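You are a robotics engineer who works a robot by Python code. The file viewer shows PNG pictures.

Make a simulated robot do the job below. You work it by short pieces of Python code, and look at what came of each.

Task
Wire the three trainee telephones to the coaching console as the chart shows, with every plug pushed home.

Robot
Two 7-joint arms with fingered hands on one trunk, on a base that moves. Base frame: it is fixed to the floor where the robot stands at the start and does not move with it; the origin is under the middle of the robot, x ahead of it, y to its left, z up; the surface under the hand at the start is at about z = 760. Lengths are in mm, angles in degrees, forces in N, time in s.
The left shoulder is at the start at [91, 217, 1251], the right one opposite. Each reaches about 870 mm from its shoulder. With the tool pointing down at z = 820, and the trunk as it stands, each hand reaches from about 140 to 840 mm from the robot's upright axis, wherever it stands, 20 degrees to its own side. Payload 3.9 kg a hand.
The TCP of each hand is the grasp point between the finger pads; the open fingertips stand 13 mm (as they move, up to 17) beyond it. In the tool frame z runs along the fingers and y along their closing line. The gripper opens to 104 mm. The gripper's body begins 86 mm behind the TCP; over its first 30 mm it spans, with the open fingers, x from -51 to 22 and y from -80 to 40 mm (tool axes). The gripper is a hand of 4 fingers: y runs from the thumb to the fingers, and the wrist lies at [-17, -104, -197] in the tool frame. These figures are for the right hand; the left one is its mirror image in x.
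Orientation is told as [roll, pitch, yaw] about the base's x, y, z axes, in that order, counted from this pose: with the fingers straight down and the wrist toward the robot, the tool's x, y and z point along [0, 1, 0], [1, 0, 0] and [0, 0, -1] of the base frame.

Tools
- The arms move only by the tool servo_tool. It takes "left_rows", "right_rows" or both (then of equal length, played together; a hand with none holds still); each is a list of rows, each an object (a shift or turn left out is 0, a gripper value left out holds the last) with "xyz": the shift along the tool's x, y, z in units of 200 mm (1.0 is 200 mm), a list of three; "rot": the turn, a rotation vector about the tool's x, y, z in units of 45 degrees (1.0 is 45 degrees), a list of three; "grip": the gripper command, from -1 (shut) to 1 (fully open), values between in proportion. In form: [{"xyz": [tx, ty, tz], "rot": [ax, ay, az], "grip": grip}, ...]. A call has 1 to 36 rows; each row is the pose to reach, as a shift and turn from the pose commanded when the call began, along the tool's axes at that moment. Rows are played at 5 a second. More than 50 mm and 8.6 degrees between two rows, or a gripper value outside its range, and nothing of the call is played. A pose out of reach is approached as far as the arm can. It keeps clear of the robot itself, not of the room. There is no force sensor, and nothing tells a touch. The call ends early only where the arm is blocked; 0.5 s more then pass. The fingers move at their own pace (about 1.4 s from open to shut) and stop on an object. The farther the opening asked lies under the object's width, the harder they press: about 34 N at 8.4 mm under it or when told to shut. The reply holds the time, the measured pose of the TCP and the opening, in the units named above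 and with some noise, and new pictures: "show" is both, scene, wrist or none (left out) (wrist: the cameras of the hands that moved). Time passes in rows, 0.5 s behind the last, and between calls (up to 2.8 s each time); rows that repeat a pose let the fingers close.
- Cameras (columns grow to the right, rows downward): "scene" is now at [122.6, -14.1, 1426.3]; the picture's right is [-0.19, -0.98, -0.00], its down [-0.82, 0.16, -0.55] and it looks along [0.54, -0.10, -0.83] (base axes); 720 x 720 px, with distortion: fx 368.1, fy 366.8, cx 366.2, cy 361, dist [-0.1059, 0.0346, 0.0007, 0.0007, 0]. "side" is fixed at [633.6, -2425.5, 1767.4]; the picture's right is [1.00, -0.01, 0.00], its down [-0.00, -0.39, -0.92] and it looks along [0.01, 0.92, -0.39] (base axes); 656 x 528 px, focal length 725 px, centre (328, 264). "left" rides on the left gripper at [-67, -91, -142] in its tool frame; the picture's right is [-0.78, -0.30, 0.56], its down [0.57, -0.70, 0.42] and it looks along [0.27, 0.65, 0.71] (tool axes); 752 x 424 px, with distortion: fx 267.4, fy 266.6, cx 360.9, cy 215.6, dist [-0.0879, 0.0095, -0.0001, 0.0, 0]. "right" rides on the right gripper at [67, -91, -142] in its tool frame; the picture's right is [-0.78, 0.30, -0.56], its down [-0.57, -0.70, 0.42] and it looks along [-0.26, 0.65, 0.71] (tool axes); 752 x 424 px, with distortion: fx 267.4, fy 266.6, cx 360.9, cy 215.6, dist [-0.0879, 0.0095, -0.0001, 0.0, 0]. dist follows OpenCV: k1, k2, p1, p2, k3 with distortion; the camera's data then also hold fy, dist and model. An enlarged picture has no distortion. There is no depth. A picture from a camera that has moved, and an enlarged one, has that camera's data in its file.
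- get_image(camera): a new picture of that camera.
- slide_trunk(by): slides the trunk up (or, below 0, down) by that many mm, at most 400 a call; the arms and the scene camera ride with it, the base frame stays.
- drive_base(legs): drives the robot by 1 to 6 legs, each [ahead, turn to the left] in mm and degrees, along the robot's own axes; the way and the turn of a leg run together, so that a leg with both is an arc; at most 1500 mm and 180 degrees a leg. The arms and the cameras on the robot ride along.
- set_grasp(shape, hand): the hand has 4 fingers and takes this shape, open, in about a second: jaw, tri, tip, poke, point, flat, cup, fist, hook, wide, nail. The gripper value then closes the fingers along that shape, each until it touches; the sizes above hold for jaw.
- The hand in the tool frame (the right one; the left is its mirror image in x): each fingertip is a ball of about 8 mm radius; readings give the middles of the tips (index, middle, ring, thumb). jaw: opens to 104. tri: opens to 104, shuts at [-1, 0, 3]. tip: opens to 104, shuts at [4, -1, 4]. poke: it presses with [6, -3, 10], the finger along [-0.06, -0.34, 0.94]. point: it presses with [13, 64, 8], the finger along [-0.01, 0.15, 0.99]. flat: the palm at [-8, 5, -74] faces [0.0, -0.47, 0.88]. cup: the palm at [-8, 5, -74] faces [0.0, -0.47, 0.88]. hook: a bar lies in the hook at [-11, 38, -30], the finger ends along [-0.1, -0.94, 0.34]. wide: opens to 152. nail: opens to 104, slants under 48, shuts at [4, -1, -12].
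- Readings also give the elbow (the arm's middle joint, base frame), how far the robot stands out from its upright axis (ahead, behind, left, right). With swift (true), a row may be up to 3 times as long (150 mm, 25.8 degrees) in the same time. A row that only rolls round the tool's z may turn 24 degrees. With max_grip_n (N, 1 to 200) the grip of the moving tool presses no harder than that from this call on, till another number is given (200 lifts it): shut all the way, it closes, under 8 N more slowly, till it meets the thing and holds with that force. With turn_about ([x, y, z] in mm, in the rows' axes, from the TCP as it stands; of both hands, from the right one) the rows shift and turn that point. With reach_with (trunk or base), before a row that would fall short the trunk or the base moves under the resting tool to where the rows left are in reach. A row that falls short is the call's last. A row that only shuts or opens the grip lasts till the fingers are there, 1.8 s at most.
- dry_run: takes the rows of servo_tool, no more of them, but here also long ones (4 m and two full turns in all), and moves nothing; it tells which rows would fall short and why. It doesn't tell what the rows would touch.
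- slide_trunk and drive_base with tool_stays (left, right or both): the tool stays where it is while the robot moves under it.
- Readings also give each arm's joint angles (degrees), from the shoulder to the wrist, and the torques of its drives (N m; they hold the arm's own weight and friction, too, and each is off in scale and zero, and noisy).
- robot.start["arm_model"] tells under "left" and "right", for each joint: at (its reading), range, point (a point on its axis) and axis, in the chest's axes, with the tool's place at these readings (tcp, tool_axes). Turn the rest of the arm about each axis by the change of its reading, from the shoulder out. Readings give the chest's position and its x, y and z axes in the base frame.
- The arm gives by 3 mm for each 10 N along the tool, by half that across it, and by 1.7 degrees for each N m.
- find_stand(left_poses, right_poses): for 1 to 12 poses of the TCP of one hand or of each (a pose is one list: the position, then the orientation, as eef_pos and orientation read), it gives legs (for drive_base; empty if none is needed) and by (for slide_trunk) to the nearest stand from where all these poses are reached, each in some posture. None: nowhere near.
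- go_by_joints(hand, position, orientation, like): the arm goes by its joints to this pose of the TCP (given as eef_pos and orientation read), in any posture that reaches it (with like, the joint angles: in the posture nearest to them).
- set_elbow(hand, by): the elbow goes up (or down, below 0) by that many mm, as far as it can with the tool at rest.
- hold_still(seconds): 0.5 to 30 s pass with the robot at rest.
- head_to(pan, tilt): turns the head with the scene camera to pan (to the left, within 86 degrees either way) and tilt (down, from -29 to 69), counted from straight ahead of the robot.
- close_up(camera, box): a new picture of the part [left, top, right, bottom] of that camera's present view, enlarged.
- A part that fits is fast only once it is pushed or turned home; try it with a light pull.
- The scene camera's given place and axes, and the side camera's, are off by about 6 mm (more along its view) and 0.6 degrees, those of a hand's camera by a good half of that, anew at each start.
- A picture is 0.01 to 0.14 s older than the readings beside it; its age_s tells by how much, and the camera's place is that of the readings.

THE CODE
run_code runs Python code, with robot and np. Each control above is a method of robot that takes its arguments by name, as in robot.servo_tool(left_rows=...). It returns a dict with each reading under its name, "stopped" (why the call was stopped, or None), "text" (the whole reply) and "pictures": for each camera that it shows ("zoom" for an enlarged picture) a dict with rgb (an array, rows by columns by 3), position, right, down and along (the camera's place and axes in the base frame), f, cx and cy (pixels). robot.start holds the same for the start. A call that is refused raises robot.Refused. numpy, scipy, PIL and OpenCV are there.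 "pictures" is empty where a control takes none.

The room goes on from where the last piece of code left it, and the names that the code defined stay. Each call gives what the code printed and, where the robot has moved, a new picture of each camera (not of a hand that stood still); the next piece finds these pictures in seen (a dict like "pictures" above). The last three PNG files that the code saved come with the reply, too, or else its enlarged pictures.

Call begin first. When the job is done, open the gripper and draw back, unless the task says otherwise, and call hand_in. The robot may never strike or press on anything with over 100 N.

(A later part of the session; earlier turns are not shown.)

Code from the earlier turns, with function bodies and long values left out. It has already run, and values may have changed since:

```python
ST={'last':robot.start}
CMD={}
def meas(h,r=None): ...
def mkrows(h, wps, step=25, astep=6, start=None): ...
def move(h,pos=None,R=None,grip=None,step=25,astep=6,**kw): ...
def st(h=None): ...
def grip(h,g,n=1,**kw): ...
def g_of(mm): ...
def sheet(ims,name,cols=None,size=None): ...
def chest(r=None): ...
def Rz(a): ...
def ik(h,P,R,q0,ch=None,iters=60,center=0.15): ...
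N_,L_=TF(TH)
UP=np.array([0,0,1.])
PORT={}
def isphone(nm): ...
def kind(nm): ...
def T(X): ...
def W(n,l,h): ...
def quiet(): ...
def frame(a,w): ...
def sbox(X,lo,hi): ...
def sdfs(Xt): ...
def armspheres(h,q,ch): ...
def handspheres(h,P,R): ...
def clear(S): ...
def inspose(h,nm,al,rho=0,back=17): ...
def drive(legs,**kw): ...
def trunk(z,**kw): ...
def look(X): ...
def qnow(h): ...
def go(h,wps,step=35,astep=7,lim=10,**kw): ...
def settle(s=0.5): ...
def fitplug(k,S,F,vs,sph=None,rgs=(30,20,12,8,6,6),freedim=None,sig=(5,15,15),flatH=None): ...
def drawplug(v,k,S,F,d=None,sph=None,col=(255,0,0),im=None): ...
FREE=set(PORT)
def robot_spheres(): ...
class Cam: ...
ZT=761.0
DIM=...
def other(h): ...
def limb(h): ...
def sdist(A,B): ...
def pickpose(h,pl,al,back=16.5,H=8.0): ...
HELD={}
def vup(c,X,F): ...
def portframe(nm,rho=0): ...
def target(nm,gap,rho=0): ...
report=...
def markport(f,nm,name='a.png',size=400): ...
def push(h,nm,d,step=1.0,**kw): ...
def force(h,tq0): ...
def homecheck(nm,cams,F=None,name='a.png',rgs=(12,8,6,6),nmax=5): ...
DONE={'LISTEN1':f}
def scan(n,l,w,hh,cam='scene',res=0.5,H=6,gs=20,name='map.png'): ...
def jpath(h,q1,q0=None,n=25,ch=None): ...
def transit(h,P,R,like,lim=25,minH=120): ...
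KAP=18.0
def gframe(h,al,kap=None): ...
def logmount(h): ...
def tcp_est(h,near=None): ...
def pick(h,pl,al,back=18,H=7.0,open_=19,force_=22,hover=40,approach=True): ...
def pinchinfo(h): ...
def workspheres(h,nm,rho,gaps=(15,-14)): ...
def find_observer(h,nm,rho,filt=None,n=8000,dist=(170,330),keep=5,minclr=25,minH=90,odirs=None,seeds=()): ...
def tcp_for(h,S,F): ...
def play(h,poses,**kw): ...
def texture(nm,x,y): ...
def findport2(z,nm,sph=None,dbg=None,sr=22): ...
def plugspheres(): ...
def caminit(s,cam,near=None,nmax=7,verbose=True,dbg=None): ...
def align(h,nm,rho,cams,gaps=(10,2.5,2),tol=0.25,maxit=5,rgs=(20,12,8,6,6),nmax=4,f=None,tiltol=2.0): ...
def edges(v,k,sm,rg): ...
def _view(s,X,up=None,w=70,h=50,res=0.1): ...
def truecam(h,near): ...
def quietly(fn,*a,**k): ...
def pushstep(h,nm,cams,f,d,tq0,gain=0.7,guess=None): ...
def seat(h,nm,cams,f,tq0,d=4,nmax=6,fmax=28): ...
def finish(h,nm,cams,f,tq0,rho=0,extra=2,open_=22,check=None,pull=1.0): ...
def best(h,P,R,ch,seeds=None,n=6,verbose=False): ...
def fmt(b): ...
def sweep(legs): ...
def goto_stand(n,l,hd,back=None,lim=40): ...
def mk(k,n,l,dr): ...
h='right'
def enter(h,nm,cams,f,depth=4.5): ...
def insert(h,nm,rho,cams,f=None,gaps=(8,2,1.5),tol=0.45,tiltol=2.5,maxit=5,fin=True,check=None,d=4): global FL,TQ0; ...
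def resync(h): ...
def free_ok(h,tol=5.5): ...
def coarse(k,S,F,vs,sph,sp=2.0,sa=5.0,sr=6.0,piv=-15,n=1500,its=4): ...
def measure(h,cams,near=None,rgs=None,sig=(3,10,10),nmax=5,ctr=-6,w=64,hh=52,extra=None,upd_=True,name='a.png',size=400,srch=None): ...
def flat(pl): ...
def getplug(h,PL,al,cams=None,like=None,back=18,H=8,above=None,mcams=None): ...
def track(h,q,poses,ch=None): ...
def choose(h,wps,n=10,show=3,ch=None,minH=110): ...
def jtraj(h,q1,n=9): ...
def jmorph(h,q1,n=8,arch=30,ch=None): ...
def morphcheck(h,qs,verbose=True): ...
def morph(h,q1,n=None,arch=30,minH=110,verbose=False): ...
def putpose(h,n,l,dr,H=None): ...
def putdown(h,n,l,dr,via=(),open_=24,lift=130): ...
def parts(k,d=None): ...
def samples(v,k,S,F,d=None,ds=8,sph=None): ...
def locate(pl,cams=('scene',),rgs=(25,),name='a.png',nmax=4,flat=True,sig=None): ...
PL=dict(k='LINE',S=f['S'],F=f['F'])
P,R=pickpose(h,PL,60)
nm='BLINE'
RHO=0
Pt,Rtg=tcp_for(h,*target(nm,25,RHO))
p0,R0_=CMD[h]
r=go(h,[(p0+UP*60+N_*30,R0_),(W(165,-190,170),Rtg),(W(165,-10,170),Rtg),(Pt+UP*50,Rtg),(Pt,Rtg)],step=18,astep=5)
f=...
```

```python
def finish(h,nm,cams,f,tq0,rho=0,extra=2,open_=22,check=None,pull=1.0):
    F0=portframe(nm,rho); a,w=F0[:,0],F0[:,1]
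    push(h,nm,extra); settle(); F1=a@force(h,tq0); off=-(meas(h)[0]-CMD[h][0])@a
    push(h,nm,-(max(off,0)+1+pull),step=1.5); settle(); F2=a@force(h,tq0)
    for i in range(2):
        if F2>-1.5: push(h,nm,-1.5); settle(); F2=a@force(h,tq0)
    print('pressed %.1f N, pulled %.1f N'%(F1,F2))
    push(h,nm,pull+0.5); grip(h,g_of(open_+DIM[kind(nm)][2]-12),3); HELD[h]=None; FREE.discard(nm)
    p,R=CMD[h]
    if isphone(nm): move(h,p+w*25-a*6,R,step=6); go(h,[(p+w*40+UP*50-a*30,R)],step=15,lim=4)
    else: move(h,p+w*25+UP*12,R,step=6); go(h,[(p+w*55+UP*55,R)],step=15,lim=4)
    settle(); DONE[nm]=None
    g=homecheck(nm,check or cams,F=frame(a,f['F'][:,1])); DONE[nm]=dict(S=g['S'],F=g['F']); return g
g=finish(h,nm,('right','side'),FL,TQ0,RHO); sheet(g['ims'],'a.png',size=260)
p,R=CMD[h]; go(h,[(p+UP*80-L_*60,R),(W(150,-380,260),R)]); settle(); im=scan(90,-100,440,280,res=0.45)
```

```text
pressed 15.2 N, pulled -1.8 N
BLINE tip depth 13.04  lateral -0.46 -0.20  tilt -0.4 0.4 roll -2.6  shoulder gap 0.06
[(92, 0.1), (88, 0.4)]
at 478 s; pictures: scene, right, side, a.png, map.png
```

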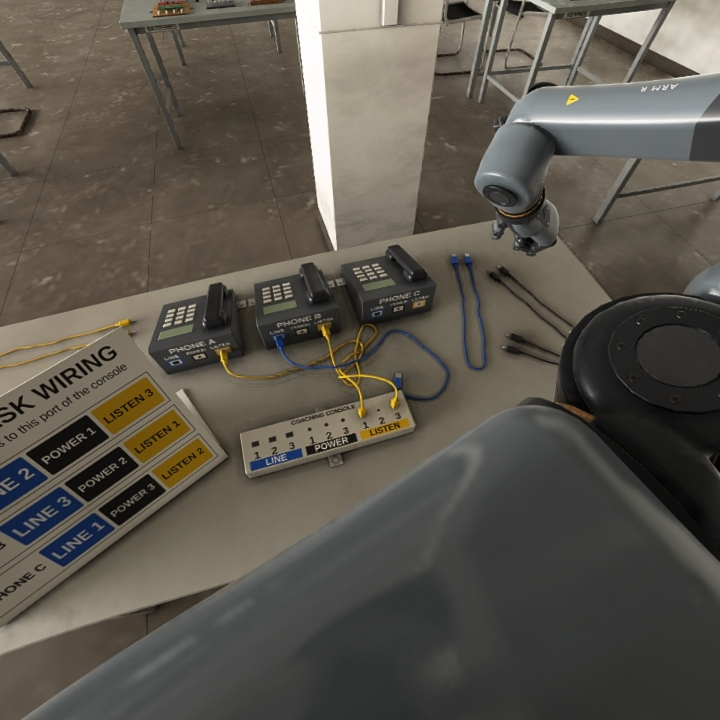

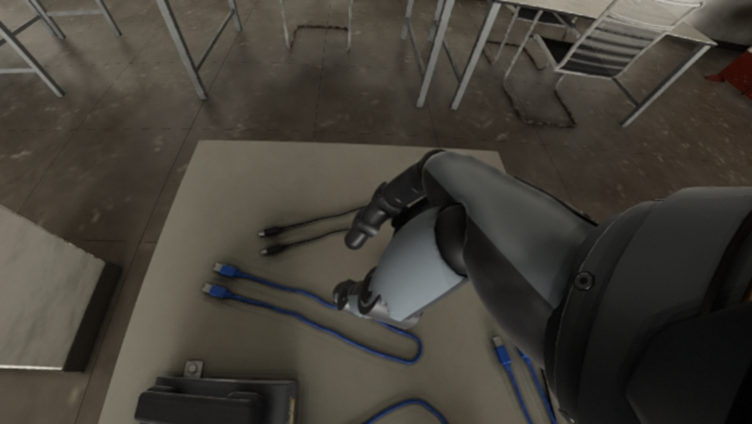

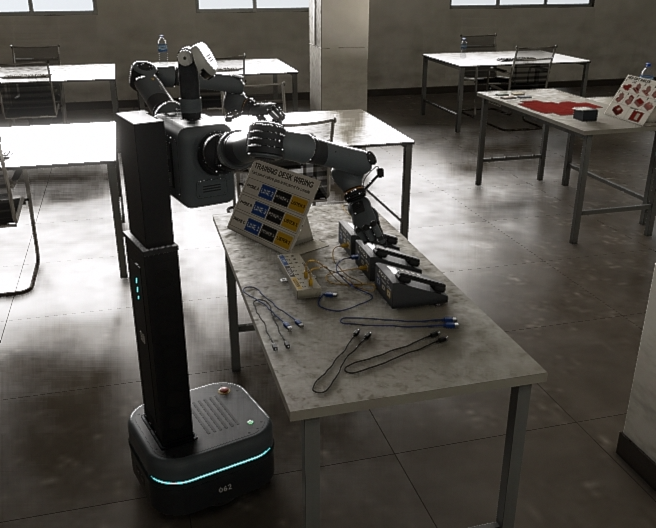

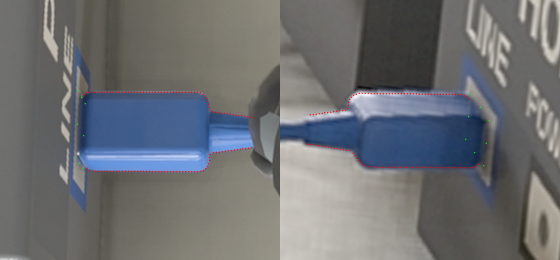

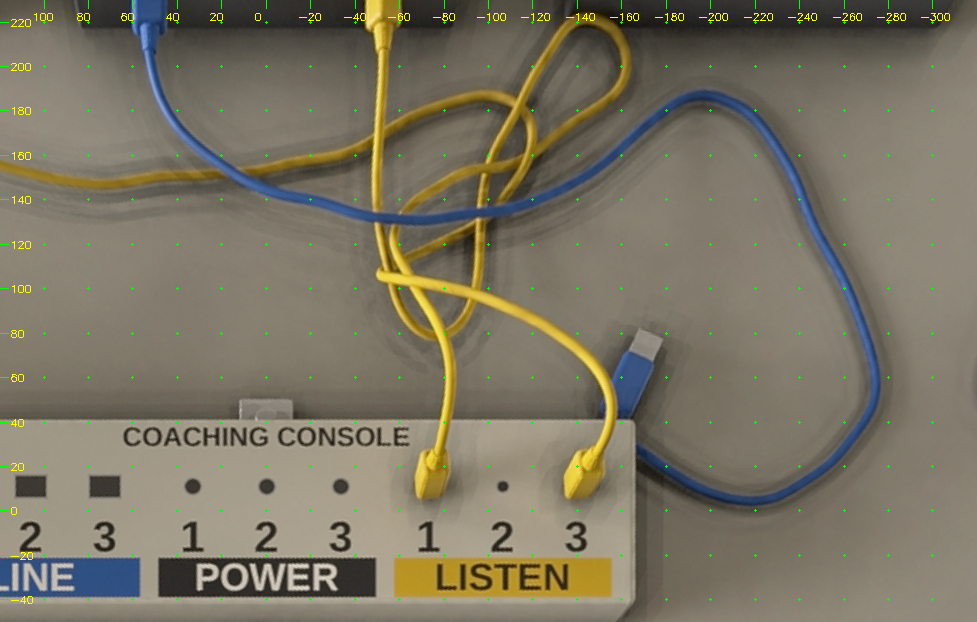

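```python
_sdfs=sdfs
def sdfs(Xt):
    d=_sdfs(Xt); pl=np.full(len(Xt),1e9)
    for n_ in DONE:
        c=T(PORT[n_]); wd=DIM[kind(n_)][2]/2
        if isphone(n_): pl=np.minimum(pl,np.minimum(sbox(Xt,c+[-26,-wd-1,-7],c+[0,wd+1,7]),sbox(Xt,c+[-38,-3.5,-3.5],c+[-26,3.5,3.5])))
        else: pl=np.minimum(pl,np.minimum(sbox(Xt,c+[-6,-wd,0],c+[6,wd,26]),sbox(Xt,c+[-3.5,-3.5,26],c+[3.5,3.5,38])))
    d['plugs']=pl; return d
def gframe(h,al,kap=None):
    s=1 if h=='right' else -1; k=np.radians(KAP if kap is None else kap); al=np.radians(al)
    e1=np.array([s*np.cos(k),-np.sin(k),0]); z=np.array([0,0,1.])
    a=np.sin(al)*e1+np.cos(al)*z; w=(np.cos(al)*e1-np.sin(al)*z)*np.sign(al)
    return np.array([s*3.8,-1.5,3.5]),np.stack([a,w,np.cross(a,w)],1)
PL=locate(mk('LINE',69,-169,-22),('scene','side','right'),flat=False,rgs=(30,))
def cl(h,P,R): return {k:round(v) for k,v in clear(handspheres(h,P,R))[2].items() if v<60}
for al in (90,100,110):
    P,R=pickpose(h,PL,al,12,8); q=ik(h,P,R,qnow(h)); print(al,cl(h,P,R),q[0].round(),round(q[2]))
    for dr in (30,55,80):
        P2_,R2_=pickpose(h,mk('LINE',45,-235,dr),al,12,8); t=track(h,q[0],mkrows(h,[(P2_,R2_)],30,8,start=(P,R))); print('    ',dr,cl(h,P2_,R2_),t[0].round(),np.round(t[1:]))
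```

```text
plug at [  67.2 -167.4    6.5] dir -25.2 pitch -0.1 roll 1.3 [(129, 0.3), (137, 0.2), (115, 0.0)]
90 {'table': 12, 'console': 2, 'plugs': 5} [ 61.  60. -99.  88. -91.  85.  10.] 30
     30 {'table': 12, 'console': 42, 'plugs': 57} [  67.   72. -114.  113. -128.   77.  -15.] [ 30.  70. 154.]
     55 {'table': 12, 'console': 51} [  71.   75. -122.  120. -146.   72.  -25.] [ 18.  67. 138.]
     80 {'table': 12} [  75.   80. -131.  124. -163.   62.  -36.] [-10.  66. 137.]
100 {'table': 13, 'console': 8, 'B': 59, 'C': 36, 'plugs': 12} [ 60.  59. -99.  81. -83.  87.  -2.] 28
     30 {'table': 13, 'console': 37, 'plugs': 52} [  67.   68. -113.  106. -119.   82.  -25.] [ 28.  58. 179.]
     55 {'table': 13, 'console': 44, 'plugs': 56} [  72.   70. -120.  114. -136.   78.  -33.] [ 27.  55. 145.]
     80 {'table': 13, 'console': 54, 'plugs': 52} [  76.   72. -129.  122. -156.   72.  -41.] [  8.  54. 136.]
110 {'table': 13, 'console': 14, 'B': 49, 'C': 7, 'plugs': 19} [  60.   57. -100.   73.  -75.   91.  -14.] 24
     30 {'table': 13, 'console': 34, 'plugs': 50} [  69.   63. -114.   98. -111.   86.  -34.] [ 24.  46. 208.]
     55 {'table': 13, 'console': 36, 'plugs': 42} [  73.   62. -121.  108. -128.   83.  -39.] [ 24.  43. 159.]
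     80 {'table': 13, 'console': 45, 'plugs': 33} [  78.   62. -130.  117. -147.   79.  -44.] [ 17.  42. 131.]
at 478 s; pictures: a.png
```

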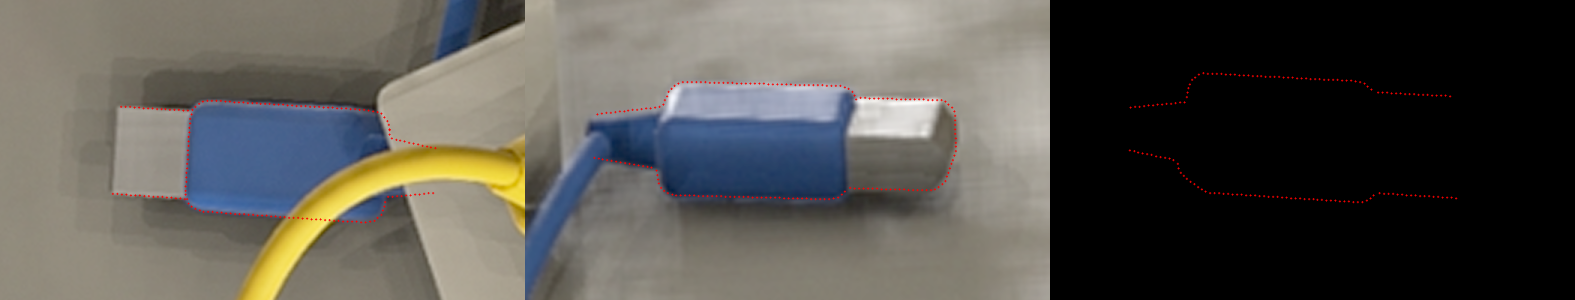

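```python
P,R=pickpose(h,PL,101,11,8); grip(h,g_of(22),2)
r=go(h,[(P+UP*160-L_*70+N_*10,R),(P+UP*60-L_*50+N_*15,R),(P+UP*32+N_*3,R)],step=18,lim=5); settle()
ok=r is not None and pick(h,PL,101,back=11,H=8,approach=False,force_=15)
if ok:
    f=measure(h,('side','right'),rgs=(25,),nmax=2,name='b.png',size=260); resync(h); pinchinfo(h)
```

```text
tcp error [-1.  -0.5 -1.1]
at table: off [2.4 0.4 1.9] [[8.1, 17.8, 3.7], [0.0, -19.9, 3.4]]
closed: off [2.3 0.1 1.4] [[8.5, 11.2, 3.4], [-1.7, -11.4, 2.0]] 10.7
lifted [[8.5, 11.2, 3.4], [0.2, -12.5, 2.4]] 10.6
side located on ['CLINE', 'CPOWER'] [-0.1 -0.   0. ] maxres 0.02
right located on ['LISTEN2'] [ 0.7 -0.1 -0.1] maxres 0.01
shift in plug axes [-0.39 -0.72  0.71] turn [3.  1.1 0.5] [(96, 0.3), (52, 0.1)]
pinch in plug frame [-10.4   1.7  -2.2] alpha 101.3 u [0.33 0.94 0.02]
at 492 s; pictures: scene, right, side, b.png
```

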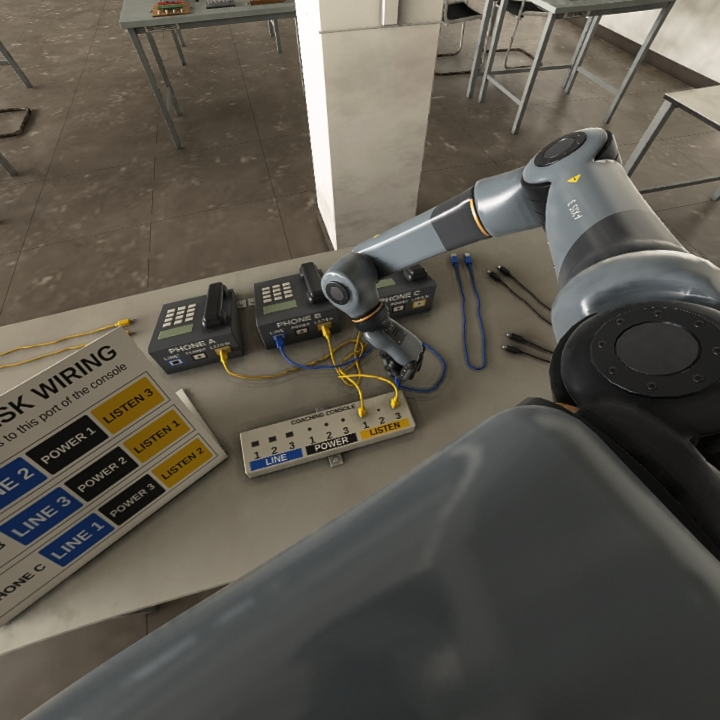

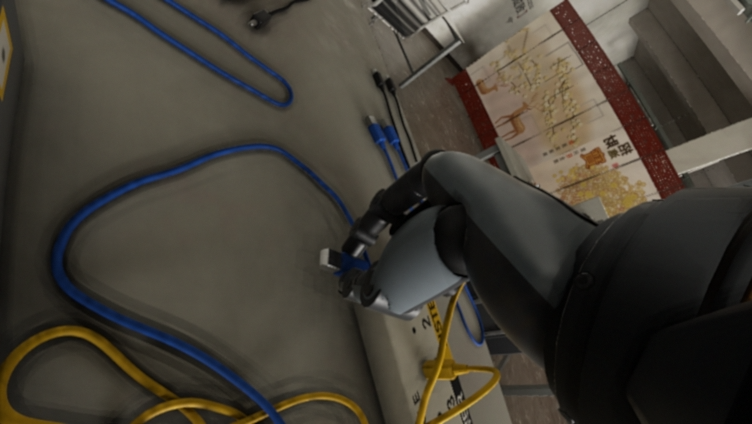

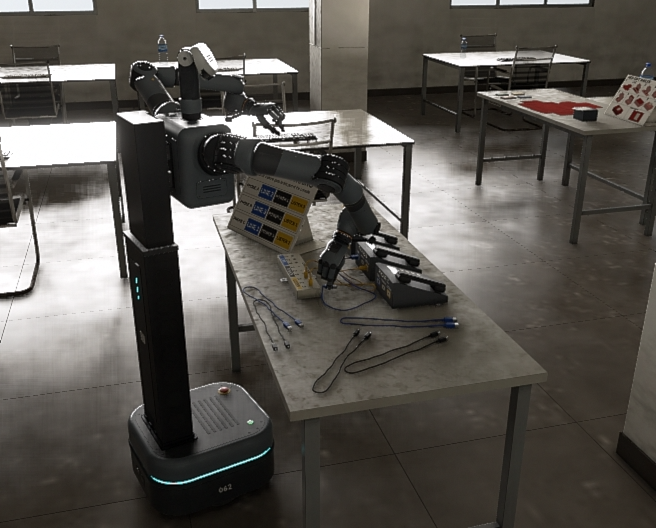

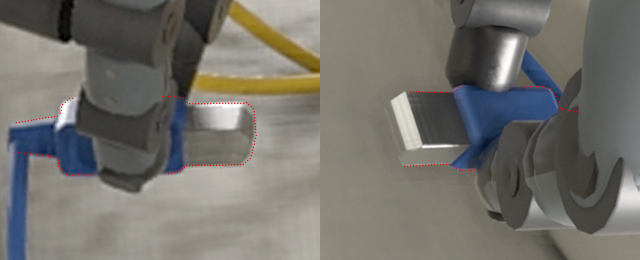

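```python
p,R=CMD[h]
PL=putdown(h,60,-235,60,via=[(p+N_*20-L_*45+UP*15,R)],lift=120)
if PL:
    p,R=CMD[h]; go(h,[(p+UP*70-L_*90+N_*40,R)]); settle()
    PL=locate(PL,('scene','side'),flat=False,rgs=(40,),name='b.png'); im=scan(90,-200,300,240,res=0.5)
    P,R=pickpose(h,PL,57); print(cl(h,P,R)); P2_,R2_=inspose(h,'LINE3',57,0); print(cl(h,P2_,R2_))
    ab=UP*170+N_*40-L_*40
    q=choose(h,[(P+ab,R),(P+UP*80,R),(P,R),(P+UP*170,R),(W(80,-60,230),R2_),(P2_+UP*100,R2_),(P2_,R2_)],minH=0)
```

```text
plug at [  54.  -233.2    6. ] dir 69.1 pitch -0.9 roll 1.0 [(125, 1.0), (101, 0.4)]
{'table': 7}
{'table': 33, 'console': 12}
  sc -114 [-43.  31.  21. 141.  33. -62.  67.] -> [-17.  37. -56. 108. -88. -33.  50.] m -110 clr 44 body 5 [106. 237. 137. 162.]
  sc -118 [-41.  27.  21. 141.  33. -65.  64.] -> [-19.  35. -53. 108. -90. -31.  50.] m -114 clr 44 body 5 [108. 227. 136. 164.]
  sc -136 [-32.  13.  24. 141.  29. -75.  52.] -> [ -29.   26.  -42.  107. -103.  -18.   53.] m -132 clr 45 body -1 [118. 192.  80. 156.]
at 504 s; pictures: scene, right, side, b.png, map.png
```

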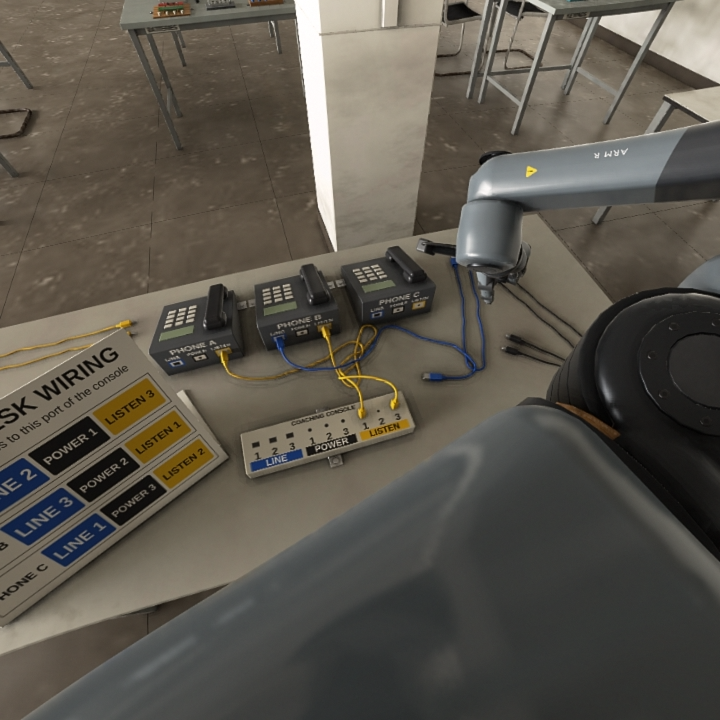

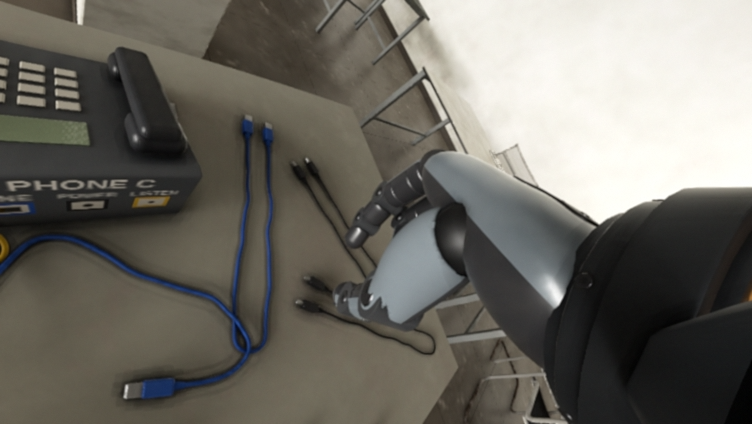

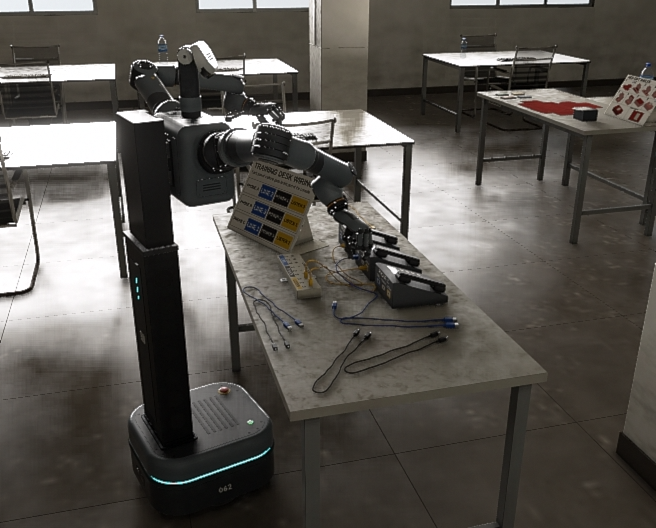

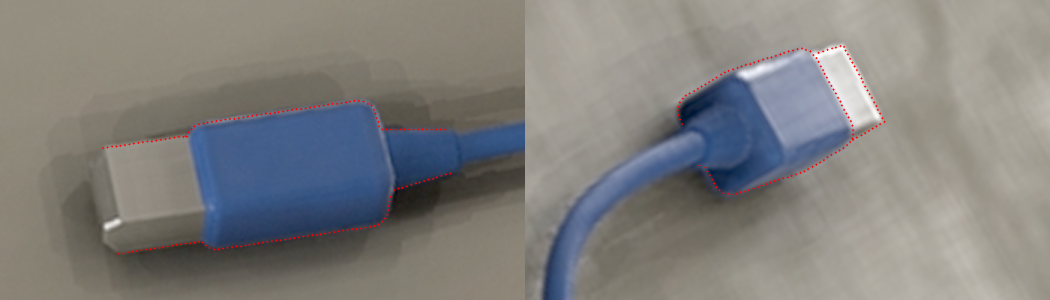

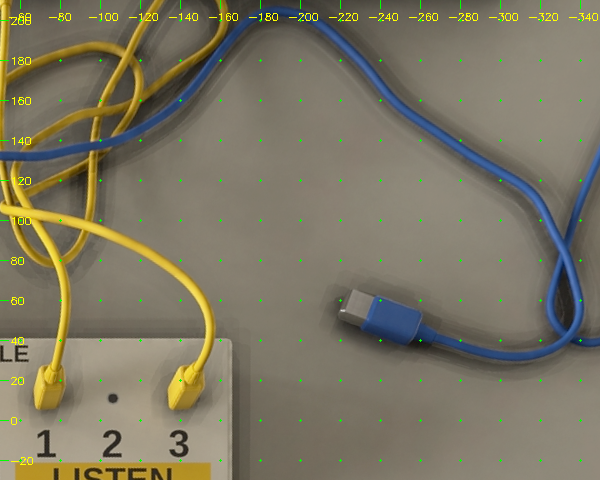

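```python
trunk(1320); drive([[-50,0]]); look(W(60,-40,0))
P,R=pickpose(h,PL,57); P2_,R2_=inspose(h,'LINE3',57,0); ab=UP*170+N_*40-L_*20
q=choose(h,[(P+ab,R),(P+UP*80,R),(P,R),(P+UP*170+N_*30,R),(W(90,-60,220),R2_),(W(60,70,200),R2_),(P2_+UP*60,R2_),(P2_,R2_)],minH=0)
if q is not None and morph(h,q) is not None:
    CMD[h]=meas(h); f=getplug(h,PL,57,above=ab,H=7,back=17.5,cams=('right','scene','side')); resync(h); st(h)
```

```text
stand [-432.    2.] 15.3 z 1319.2
  sc 11 [-38.  60.  -2. 126.  18. -41. 103.] -> [  2.  35. -66.  88. -88. -39.  67.] m 16 clr 52 body 96 [125. 308. 170. 177.]
  sc 11 [-36.  50.   1. 126.  20. -47.  91.] -> [ -1.  34. -62.  88. -91. -36.  67.] m 15 clr 52 body 90 [125. 308. 165. 177.]
  sc 11 [-35.  45.   2. 126.  21. -49.  86.] -> [ -3.  33. -60.  88. -93. -34.  67.] m 15 clr 52 body 87 [125. 296. 163. 177.]
morph 8 env,other,body,H [125. 308. 202. 177.]
plug at [  53.8 -233.3    5.9] dir 69.5 pitch 0.4 roll -0.5 [(16, 0.3), (124, 0.8), (103, 0.2)]
tcp error [-0.5  3.3  0.4]
at table: off [ 1.7 -1.1  2.2] [[8.1, 16.1, 5.1], [-0.3, -19.8, 2.3]]
closed: off [1.6 0.6 2.7] [[7.9, 11.3, 3.9], [-1.7, -11.8, 2.8]] 11.2
lifted [[7.9, 11.3, 3.9], [-0.6, -12.7, 3.1]] 11.5
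right located on ['CPOWER', 'CLISTEN', 'CLINE'] [-0.1  1.  -0.3] maxres 0.04
scene located on ['LISTEN2', 'POWER3', 'POWER2'] [-0.1 -0.   0.1] maxres 0.02
side located on ['CPOWER', 'CLISTEN', 'CLINE'] [-0.1  0.  -0. ] maxres 0.03
shift in plug axes [-0.64 -0.54 -0.59] turn [-7.7  5.5  3.3] [(94, 0.5), (71, 0.4)]
pinch in plug frame [-16.7   2.7  -0.7] alpha 60.5 u [ 0.44  0.89 -0.06]
right [673.8, -381.9, 800.7] [32.0, 9.9, -20.7] gap 11.5 q [-33.3, 41.6, -15.4, 105.9, -2.4, -28.4, 102.5] elb [292.3, -631.4, 1127.1]
t 531.9 base [149.9, -253.5, 30.0] chest [149.4, -250.9, 1318.8] head [-25.8, 62.6]
at 532 s; pictures: scene, right, left, side
```

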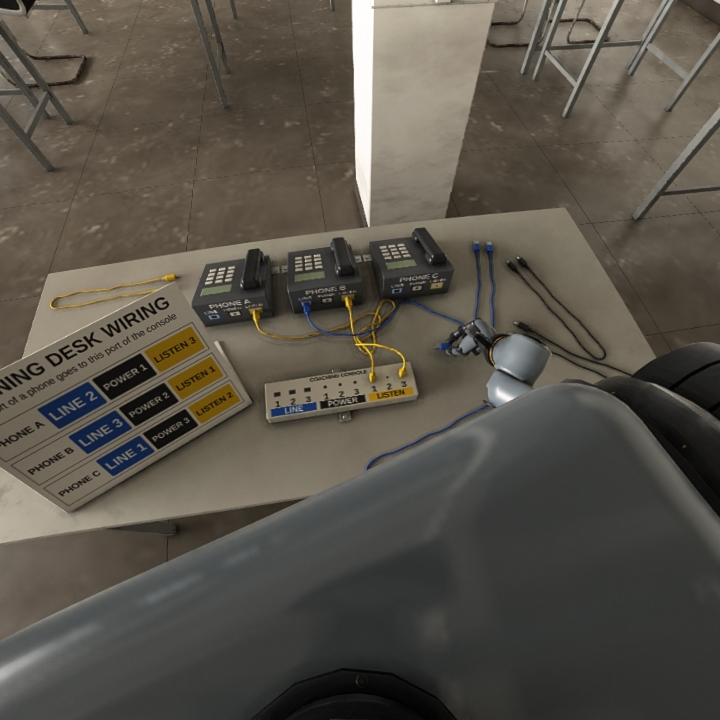

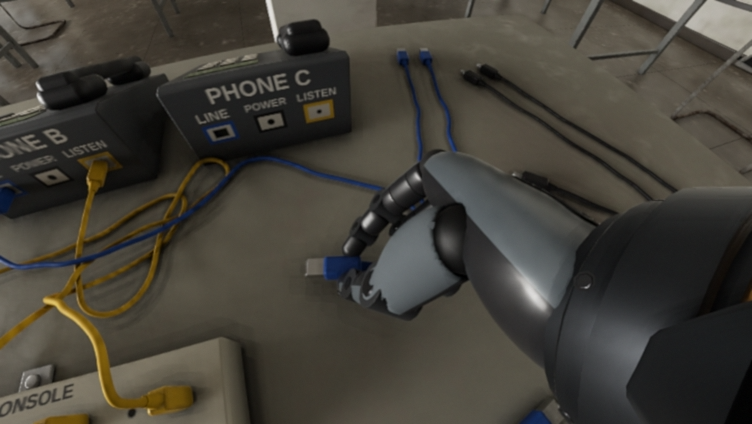

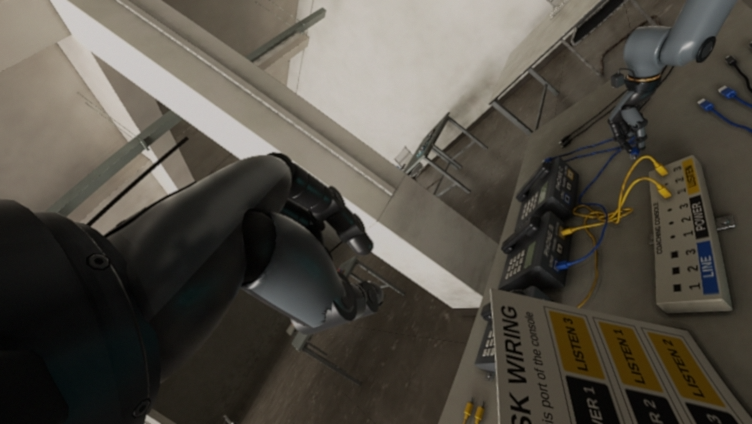

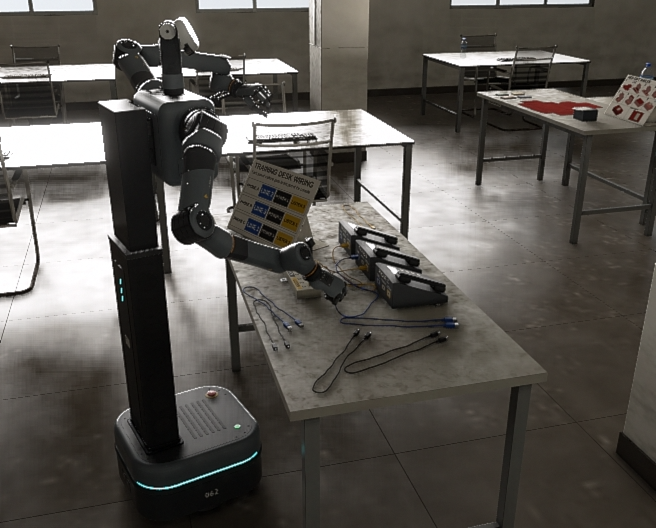

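```python
import inspect
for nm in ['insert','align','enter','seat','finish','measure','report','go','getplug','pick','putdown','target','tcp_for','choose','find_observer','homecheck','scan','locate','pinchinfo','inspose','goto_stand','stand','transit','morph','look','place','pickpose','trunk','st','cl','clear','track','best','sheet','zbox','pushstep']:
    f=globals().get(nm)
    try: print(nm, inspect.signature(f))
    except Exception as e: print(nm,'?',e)
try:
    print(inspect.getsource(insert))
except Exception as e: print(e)
st('right'); st('left')
print(DONE, FREE.keys() if hasattr(FREE,'keys') else FREE)
print(HELD)
```

```text
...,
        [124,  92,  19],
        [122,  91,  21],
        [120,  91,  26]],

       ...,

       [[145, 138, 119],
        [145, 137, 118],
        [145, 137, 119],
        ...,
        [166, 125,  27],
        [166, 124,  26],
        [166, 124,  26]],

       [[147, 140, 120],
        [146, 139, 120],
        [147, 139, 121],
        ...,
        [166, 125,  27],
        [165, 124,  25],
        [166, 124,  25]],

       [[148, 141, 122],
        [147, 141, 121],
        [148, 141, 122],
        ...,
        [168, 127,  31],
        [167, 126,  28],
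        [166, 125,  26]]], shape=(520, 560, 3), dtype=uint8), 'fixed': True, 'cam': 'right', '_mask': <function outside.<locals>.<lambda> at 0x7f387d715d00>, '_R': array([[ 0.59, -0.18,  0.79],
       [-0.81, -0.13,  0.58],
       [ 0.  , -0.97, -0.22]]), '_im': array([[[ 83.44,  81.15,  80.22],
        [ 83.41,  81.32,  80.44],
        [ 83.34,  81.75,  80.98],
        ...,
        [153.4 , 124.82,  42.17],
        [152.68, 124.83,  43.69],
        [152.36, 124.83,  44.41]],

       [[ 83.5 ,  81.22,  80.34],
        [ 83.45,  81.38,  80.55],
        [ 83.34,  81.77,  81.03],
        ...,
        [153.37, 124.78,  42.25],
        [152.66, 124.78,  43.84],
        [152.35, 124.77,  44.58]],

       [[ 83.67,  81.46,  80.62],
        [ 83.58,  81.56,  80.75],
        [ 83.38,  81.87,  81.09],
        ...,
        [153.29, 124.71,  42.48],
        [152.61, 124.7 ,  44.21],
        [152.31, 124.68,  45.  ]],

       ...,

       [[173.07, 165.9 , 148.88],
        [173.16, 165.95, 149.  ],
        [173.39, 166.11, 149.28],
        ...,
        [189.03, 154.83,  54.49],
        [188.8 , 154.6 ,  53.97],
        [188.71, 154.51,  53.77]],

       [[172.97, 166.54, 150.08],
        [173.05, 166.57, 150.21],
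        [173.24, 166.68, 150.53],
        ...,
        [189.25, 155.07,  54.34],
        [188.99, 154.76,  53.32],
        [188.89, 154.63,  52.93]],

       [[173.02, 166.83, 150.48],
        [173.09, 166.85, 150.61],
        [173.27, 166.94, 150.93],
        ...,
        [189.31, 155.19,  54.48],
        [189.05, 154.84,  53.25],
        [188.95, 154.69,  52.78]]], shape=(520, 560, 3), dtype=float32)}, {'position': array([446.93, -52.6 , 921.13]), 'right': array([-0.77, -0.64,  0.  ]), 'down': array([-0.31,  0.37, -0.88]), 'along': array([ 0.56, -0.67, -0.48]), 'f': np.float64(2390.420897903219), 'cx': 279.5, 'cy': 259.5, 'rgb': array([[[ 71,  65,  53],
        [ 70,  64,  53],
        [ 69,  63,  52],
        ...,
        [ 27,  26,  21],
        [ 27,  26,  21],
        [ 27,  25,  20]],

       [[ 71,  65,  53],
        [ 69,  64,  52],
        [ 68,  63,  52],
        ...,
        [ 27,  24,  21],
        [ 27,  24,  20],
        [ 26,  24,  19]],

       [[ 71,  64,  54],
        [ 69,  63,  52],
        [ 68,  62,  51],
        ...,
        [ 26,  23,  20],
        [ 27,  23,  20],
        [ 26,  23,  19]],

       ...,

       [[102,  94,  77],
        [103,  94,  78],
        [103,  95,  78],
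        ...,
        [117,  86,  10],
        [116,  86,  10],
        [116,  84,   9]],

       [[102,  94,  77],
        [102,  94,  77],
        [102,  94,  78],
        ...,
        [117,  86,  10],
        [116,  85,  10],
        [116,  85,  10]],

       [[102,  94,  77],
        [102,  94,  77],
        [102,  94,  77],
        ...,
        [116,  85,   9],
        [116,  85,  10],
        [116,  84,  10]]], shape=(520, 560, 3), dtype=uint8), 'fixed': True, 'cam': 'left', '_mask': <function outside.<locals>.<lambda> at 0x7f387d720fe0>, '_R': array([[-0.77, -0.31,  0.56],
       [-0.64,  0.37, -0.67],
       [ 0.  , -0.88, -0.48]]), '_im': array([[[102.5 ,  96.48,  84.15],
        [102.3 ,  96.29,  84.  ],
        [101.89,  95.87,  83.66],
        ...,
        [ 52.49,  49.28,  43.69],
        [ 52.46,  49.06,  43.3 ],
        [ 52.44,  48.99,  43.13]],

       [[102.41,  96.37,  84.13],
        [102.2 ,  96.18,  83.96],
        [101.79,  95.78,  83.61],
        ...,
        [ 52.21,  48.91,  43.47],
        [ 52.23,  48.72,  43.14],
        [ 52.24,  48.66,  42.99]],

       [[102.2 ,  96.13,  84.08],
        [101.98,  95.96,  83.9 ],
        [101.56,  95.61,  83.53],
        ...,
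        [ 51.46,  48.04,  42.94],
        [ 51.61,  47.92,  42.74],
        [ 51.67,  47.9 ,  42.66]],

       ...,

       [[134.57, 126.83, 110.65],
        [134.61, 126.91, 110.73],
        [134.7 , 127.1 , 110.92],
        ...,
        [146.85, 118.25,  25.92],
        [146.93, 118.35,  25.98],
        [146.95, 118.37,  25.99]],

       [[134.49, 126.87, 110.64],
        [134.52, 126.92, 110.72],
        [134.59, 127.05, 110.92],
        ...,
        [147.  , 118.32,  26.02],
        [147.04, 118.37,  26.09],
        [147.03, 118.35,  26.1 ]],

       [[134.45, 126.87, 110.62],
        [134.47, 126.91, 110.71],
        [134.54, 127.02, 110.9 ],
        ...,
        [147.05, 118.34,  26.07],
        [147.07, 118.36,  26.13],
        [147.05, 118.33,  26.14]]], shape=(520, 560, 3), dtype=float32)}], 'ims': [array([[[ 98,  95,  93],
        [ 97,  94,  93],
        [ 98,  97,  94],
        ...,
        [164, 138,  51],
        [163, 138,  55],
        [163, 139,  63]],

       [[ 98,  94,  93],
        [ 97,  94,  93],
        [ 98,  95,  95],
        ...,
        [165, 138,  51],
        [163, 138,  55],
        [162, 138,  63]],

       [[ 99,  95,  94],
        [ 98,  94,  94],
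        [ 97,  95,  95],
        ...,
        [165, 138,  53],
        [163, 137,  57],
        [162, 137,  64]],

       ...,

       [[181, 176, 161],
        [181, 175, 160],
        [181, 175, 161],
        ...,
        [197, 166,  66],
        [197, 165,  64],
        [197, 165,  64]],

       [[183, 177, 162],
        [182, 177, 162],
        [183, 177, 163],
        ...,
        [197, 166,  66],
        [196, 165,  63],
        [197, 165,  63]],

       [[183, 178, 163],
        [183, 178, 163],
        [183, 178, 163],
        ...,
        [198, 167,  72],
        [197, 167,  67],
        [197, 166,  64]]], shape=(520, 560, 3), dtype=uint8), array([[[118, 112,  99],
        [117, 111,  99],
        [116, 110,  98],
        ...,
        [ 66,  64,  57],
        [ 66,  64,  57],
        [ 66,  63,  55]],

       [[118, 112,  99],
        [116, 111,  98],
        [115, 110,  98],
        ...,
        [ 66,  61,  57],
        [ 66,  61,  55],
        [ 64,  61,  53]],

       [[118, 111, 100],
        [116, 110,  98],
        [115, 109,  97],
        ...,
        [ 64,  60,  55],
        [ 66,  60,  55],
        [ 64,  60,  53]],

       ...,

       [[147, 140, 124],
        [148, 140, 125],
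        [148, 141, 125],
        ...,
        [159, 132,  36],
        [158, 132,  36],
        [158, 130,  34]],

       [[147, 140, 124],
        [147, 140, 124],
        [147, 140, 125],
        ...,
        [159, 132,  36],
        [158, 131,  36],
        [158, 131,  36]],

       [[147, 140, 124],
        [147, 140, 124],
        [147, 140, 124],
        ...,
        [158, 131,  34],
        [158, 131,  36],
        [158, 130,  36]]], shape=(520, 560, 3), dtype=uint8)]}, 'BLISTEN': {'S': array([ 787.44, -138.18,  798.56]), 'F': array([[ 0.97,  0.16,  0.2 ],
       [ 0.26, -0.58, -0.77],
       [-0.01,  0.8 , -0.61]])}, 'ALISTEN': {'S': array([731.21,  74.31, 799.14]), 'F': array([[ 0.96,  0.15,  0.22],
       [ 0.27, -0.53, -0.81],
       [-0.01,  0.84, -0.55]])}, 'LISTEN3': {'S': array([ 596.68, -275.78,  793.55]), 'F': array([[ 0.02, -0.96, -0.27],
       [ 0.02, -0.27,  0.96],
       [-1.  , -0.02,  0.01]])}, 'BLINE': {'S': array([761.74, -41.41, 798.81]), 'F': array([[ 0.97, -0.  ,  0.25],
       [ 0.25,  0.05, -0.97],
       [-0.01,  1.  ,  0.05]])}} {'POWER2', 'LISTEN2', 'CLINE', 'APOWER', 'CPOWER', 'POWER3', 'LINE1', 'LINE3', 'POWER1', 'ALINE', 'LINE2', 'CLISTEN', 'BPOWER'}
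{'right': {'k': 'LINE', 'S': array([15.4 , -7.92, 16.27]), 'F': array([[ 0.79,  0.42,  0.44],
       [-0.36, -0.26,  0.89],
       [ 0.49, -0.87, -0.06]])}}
at 532 s; pictures: none, as the robot has not moved
```

```python
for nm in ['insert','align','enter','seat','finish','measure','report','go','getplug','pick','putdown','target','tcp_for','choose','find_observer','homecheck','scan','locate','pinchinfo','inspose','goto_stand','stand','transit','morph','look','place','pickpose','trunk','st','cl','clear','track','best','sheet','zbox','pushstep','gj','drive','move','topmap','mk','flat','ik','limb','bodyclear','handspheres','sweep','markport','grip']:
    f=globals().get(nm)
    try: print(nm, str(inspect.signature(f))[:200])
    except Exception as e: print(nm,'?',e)
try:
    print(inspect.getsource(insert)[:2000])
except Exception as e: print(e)
st('right'); st('left')
```

```text
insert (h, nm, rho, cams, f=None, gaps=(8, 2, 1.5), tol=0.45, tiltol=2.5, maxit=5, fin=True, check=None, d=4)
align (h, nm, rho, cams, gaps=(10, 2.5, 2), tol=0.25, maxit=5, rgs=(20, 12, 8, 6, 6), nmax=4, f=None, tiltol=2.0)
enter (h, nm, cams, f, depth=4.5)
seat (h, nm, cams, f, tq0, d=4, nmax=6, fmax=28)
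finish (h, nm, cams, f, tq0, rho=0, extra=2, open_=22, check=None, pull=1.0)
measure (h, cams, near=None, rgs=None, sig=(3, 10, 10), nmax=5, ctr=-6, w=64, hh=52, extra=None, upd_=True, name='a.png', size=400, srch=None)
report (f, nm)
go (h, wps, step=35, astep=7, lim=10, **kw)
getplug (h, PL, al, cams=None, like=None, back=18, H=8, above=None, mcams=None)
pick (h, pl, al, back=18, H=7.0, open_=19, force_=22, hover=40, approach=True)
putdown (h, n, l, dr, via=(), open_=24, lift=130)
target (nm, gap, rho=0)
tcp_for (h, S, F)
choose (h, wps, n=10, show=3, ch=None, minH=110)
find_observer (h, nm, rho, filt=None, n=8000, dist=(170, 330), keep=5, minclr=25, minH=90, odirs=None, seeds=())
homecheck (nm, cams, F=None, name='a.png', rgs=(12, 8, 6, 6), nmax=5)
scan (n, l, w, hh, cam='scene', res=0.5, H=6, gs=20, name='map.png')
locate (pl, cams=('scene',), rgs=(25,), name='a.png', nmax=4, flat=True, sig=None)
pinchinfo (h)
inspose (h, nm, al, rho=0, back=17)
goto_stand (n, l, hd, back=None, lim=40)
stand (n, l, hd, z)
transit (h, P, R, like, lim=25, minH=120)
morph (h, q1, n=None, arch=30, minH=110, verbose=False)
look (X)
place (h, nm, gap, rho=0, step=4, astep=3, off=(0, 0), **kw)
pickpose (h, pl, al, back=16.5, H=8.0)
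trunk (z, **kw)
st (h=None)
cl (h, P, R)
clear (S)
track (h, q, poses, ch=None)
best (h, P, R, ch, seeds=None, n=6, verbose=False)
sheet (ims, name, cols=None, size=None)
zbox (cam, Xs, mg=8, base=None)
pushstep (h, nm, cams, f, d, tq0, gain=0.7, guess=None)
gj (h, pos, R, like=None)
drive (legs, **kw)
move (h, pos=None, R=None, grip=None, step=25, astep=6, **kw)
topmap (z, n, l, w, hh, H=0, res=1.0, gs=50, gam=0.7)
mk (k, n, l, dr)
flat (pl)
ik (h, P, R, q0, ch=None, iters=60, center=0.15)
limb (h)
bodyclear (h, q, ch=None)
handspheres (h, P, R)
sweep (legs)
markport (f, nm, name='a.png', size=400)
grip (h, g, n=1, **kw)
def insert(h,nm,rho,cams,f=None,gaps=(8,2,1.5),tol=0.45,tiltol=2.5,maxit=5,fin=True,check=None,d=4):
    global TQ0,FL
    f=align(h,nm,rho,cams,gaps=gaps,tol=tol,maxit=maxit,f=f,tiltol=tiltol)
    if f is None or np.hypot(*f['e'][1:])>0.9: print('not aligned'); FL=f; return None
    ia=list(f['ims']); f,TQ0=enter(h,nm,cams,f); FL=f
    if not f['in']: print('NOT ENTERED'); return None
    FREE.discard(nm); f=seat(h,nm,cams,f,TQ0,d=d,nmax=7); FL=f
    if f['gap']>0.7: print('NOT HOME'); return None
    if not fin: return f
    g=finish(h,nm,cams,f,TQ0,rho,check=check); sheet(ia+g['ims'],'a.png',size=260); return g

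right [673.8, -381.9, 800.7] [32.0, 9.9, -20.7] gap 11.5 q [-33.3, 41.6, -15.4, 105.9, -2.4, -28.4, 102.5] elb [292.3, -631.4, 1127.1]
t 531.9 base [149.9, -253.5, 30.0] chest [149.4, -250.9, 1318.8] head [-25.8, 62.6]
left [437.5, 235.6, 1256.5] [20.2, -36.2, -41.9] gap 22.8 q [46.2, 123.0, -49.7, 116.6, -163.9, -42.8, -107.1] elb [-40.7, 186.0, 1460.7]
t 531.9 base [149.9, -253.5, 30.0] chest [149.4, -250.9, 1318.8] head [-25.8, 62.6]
at 532 s; pictures: none, as the robot has not moved
```

```python
h='right'
Pt,Rtg=tcp_for(h,*target('LINE3',20,0))
p,R=CMD[h]
r=go(h,[(p+UP*170+N_*30,R),(W(90,-60,220),Rtg),(W(60,70,200),Rtg),(Pt+UP*60,Rtg)],step=25)
settle(); st(h); print(r is not None and r.get('bad'))
look(W(60,0,30)); quiet()
```

```text
right [536.5, -78.5, 908.7] [-58.1, -21.6, 88.2] gap 9.0 q [-6.0, 35.4, -61.3, 103.7, -84.5, -45.5, 55.7] elb [381.2, -543.3, 1067.7]
t 541.2 base [149.9, -253.5, 30.0] chest [149.3, -250.8, 1319.1] head [-25.8, 62.6]
None
at 542 s; pictures: scene, right, side, n.png
```

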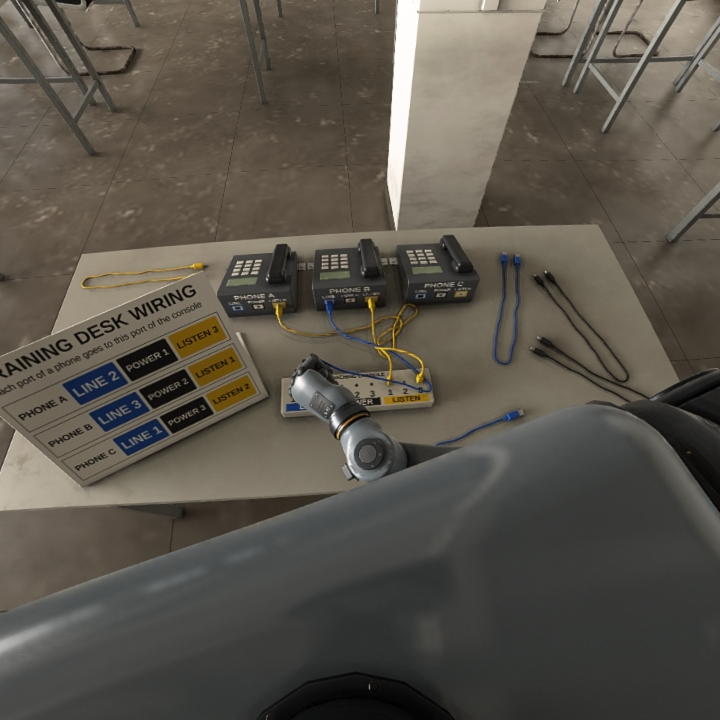

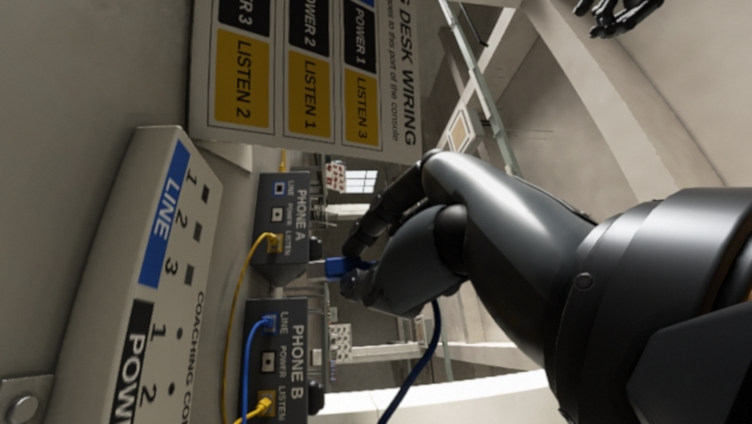

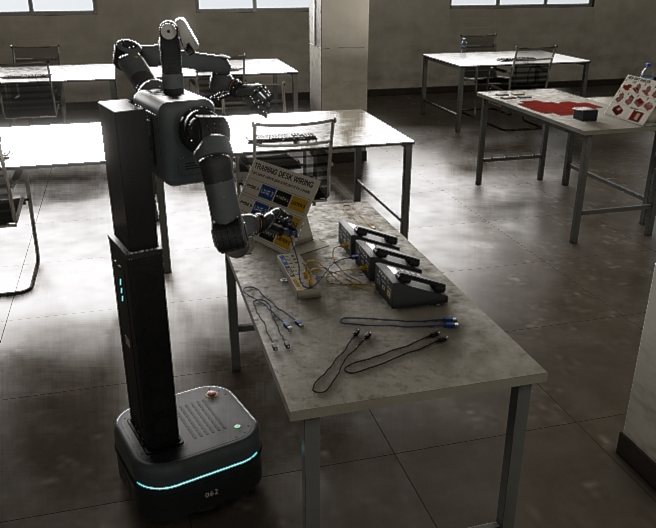

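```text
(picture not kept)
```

```python
z1=robot.close_up(camera='scene',box=[280,285,450,420])['pictures']['zoom']['rgb']
z2=robot.close_up(camera='side',box=[240,195,390,315])['pictures']['zoom']['rgb']
from PIL import Image
Image.fromarray(z1).save('a.png'); Image.fromarray(z2).save('b.png')
```

```text
at 542 s; pictures: a.png, b.png
```

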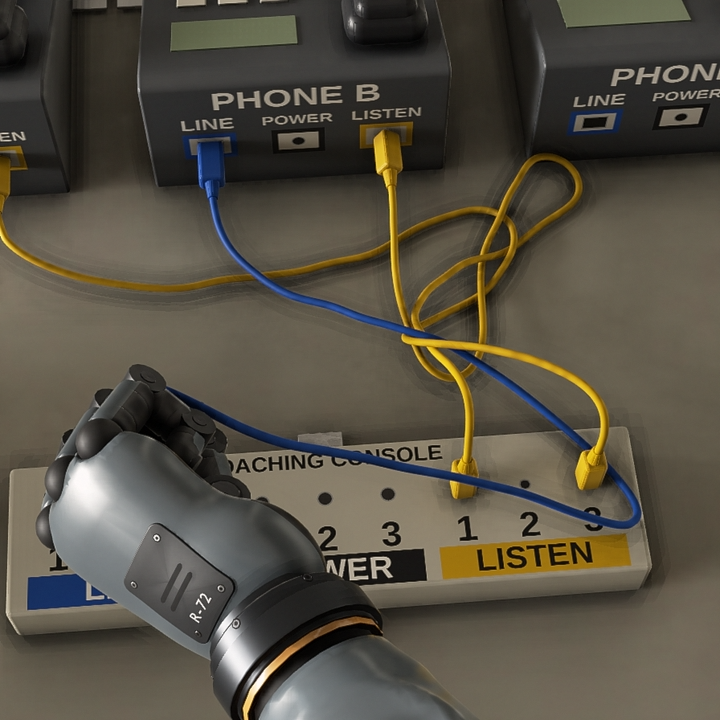

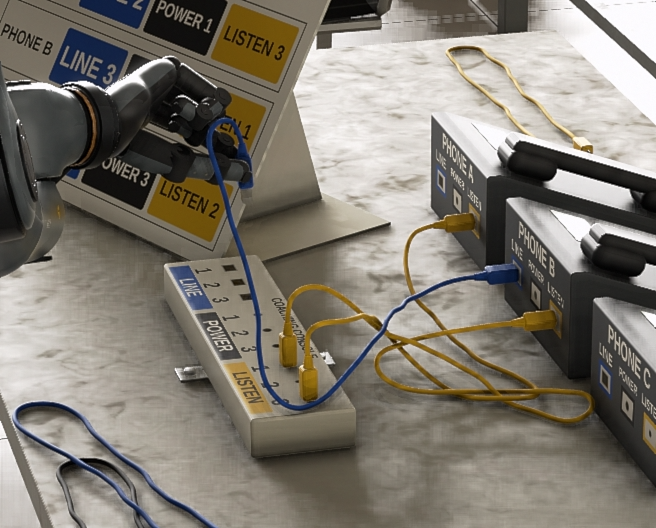

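```python
def trk(h,wps,ch=None,q=None,start=None):
    q=qnow(h) if q is None else q; s=start or CMD[h]
    for w in wps:
        poses=mkrows(h,[w],30,8,start=s); q,m,c,bc=track(h,q,poses,ch); s=w[:2]
        print(T(w[0]).round(),'q',q.round(),'m %.0f clr %.0f body %.0f'%(m,c,bc), 'other %.0f'%sdist(np.concatenate([handspheres(h,*w[:2]),armspheres(h,q,ch or chest())]),limb(other(h))))
    return q
R1=Rz(-40)@Rtg
trk(h,[(W(20,-20,260),Rtg),(W(60,-150,330),R1),(W(130,-150,430),R1),(W(150,-20,450),R1),(W(130,60,330),Rz(-20)@Rtg),(W(100,70,220),Rtg),(Pt+UP*80,Rtg)])
```

```text
[ 20. -20. 260.] q [-14.  58. -48. 130. -69. -42.  49.] m 14 clr 137 body 39 other 315
[  60. -150.  330.] q [-16.  46. -38. 138. -56. -77.  31.] m 6 clr 232 body 37 other 315
[ 130. -150.  430.] q [  2.  43. -27. 140. -34. -83.  13.] m 3 clr 266 body 61 other 315
[150. -20. 450.] q [ 27.  27. -43. 123. -39. -97.  10.] m 6 clr 229 body 115 other 271
[130.  60. 330.] q [ 18.  32. -55. 117. -44. -74.  25.] m 21 clr 229 body 99 other 298
[100.  70. 220.] q [ 11.  44. -61. 110. -59. -46.  46.] m 27 clr 142 body 96 other 314
[ -6.  71. 169.] q [  2.  41. -69. 109. -76. -53.  53.] m 34 clr 135 body 64 other 315
at 542 s; pictures: none, as the robot has not moved
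```

```python
trunk(1440); st(h)
wp=[(W(20,-20,330),Rtg),(W(60,-150,380),R1),(W(140,-150,470),R1)]
trk(h,wp)
r=go(h,wp,step=25); settle(); st(h); look(W(80,-30,100)); quiet()
```

```text
right [538.4, -77.5, 1028.9] [-58.1, -21.6, 88.2] gap 9.0 q [-5.4, 35.6, -61.8, 103.6, -84.0, -45.9, 55.7] elb [382.6, -544.4, 1189.3]
t 544.2 base [149.9, -253.5, 30.0] chest [149.1, -251.4, 1441.1] head [-20.5, 62.4]
[ 20. -20. 330.] q [-11.  57. -53. 121. -78. -42.  59.] m 23 clr 248 body 46 other 315
[  60. -150.  380.] q [-18.  45. -41. 127. -63. -72.  42.] m 17 clr 286 body 42 other 314
[ 140. -150.  470.] q [ -4.  44. -32. 130. -43. -74.  25.] m 14 clr 319 body 69 other 315
right [736.4, -254.6, 1232.8] [-57.9, -21.1, 48.5] gap 4.3 q [-4.5, 43.6, -31.4, 130.7, -42.9, -74.1, 24.2] elb [417.4, -570.1, 1218.5]
t 548.5 base [149.9, -253.5, 30.0] chest [150.2, -252.3, 1442.2] head [-20.5, 62.4]
at 550 s; pictures: scene, right, left, side, n.png
```

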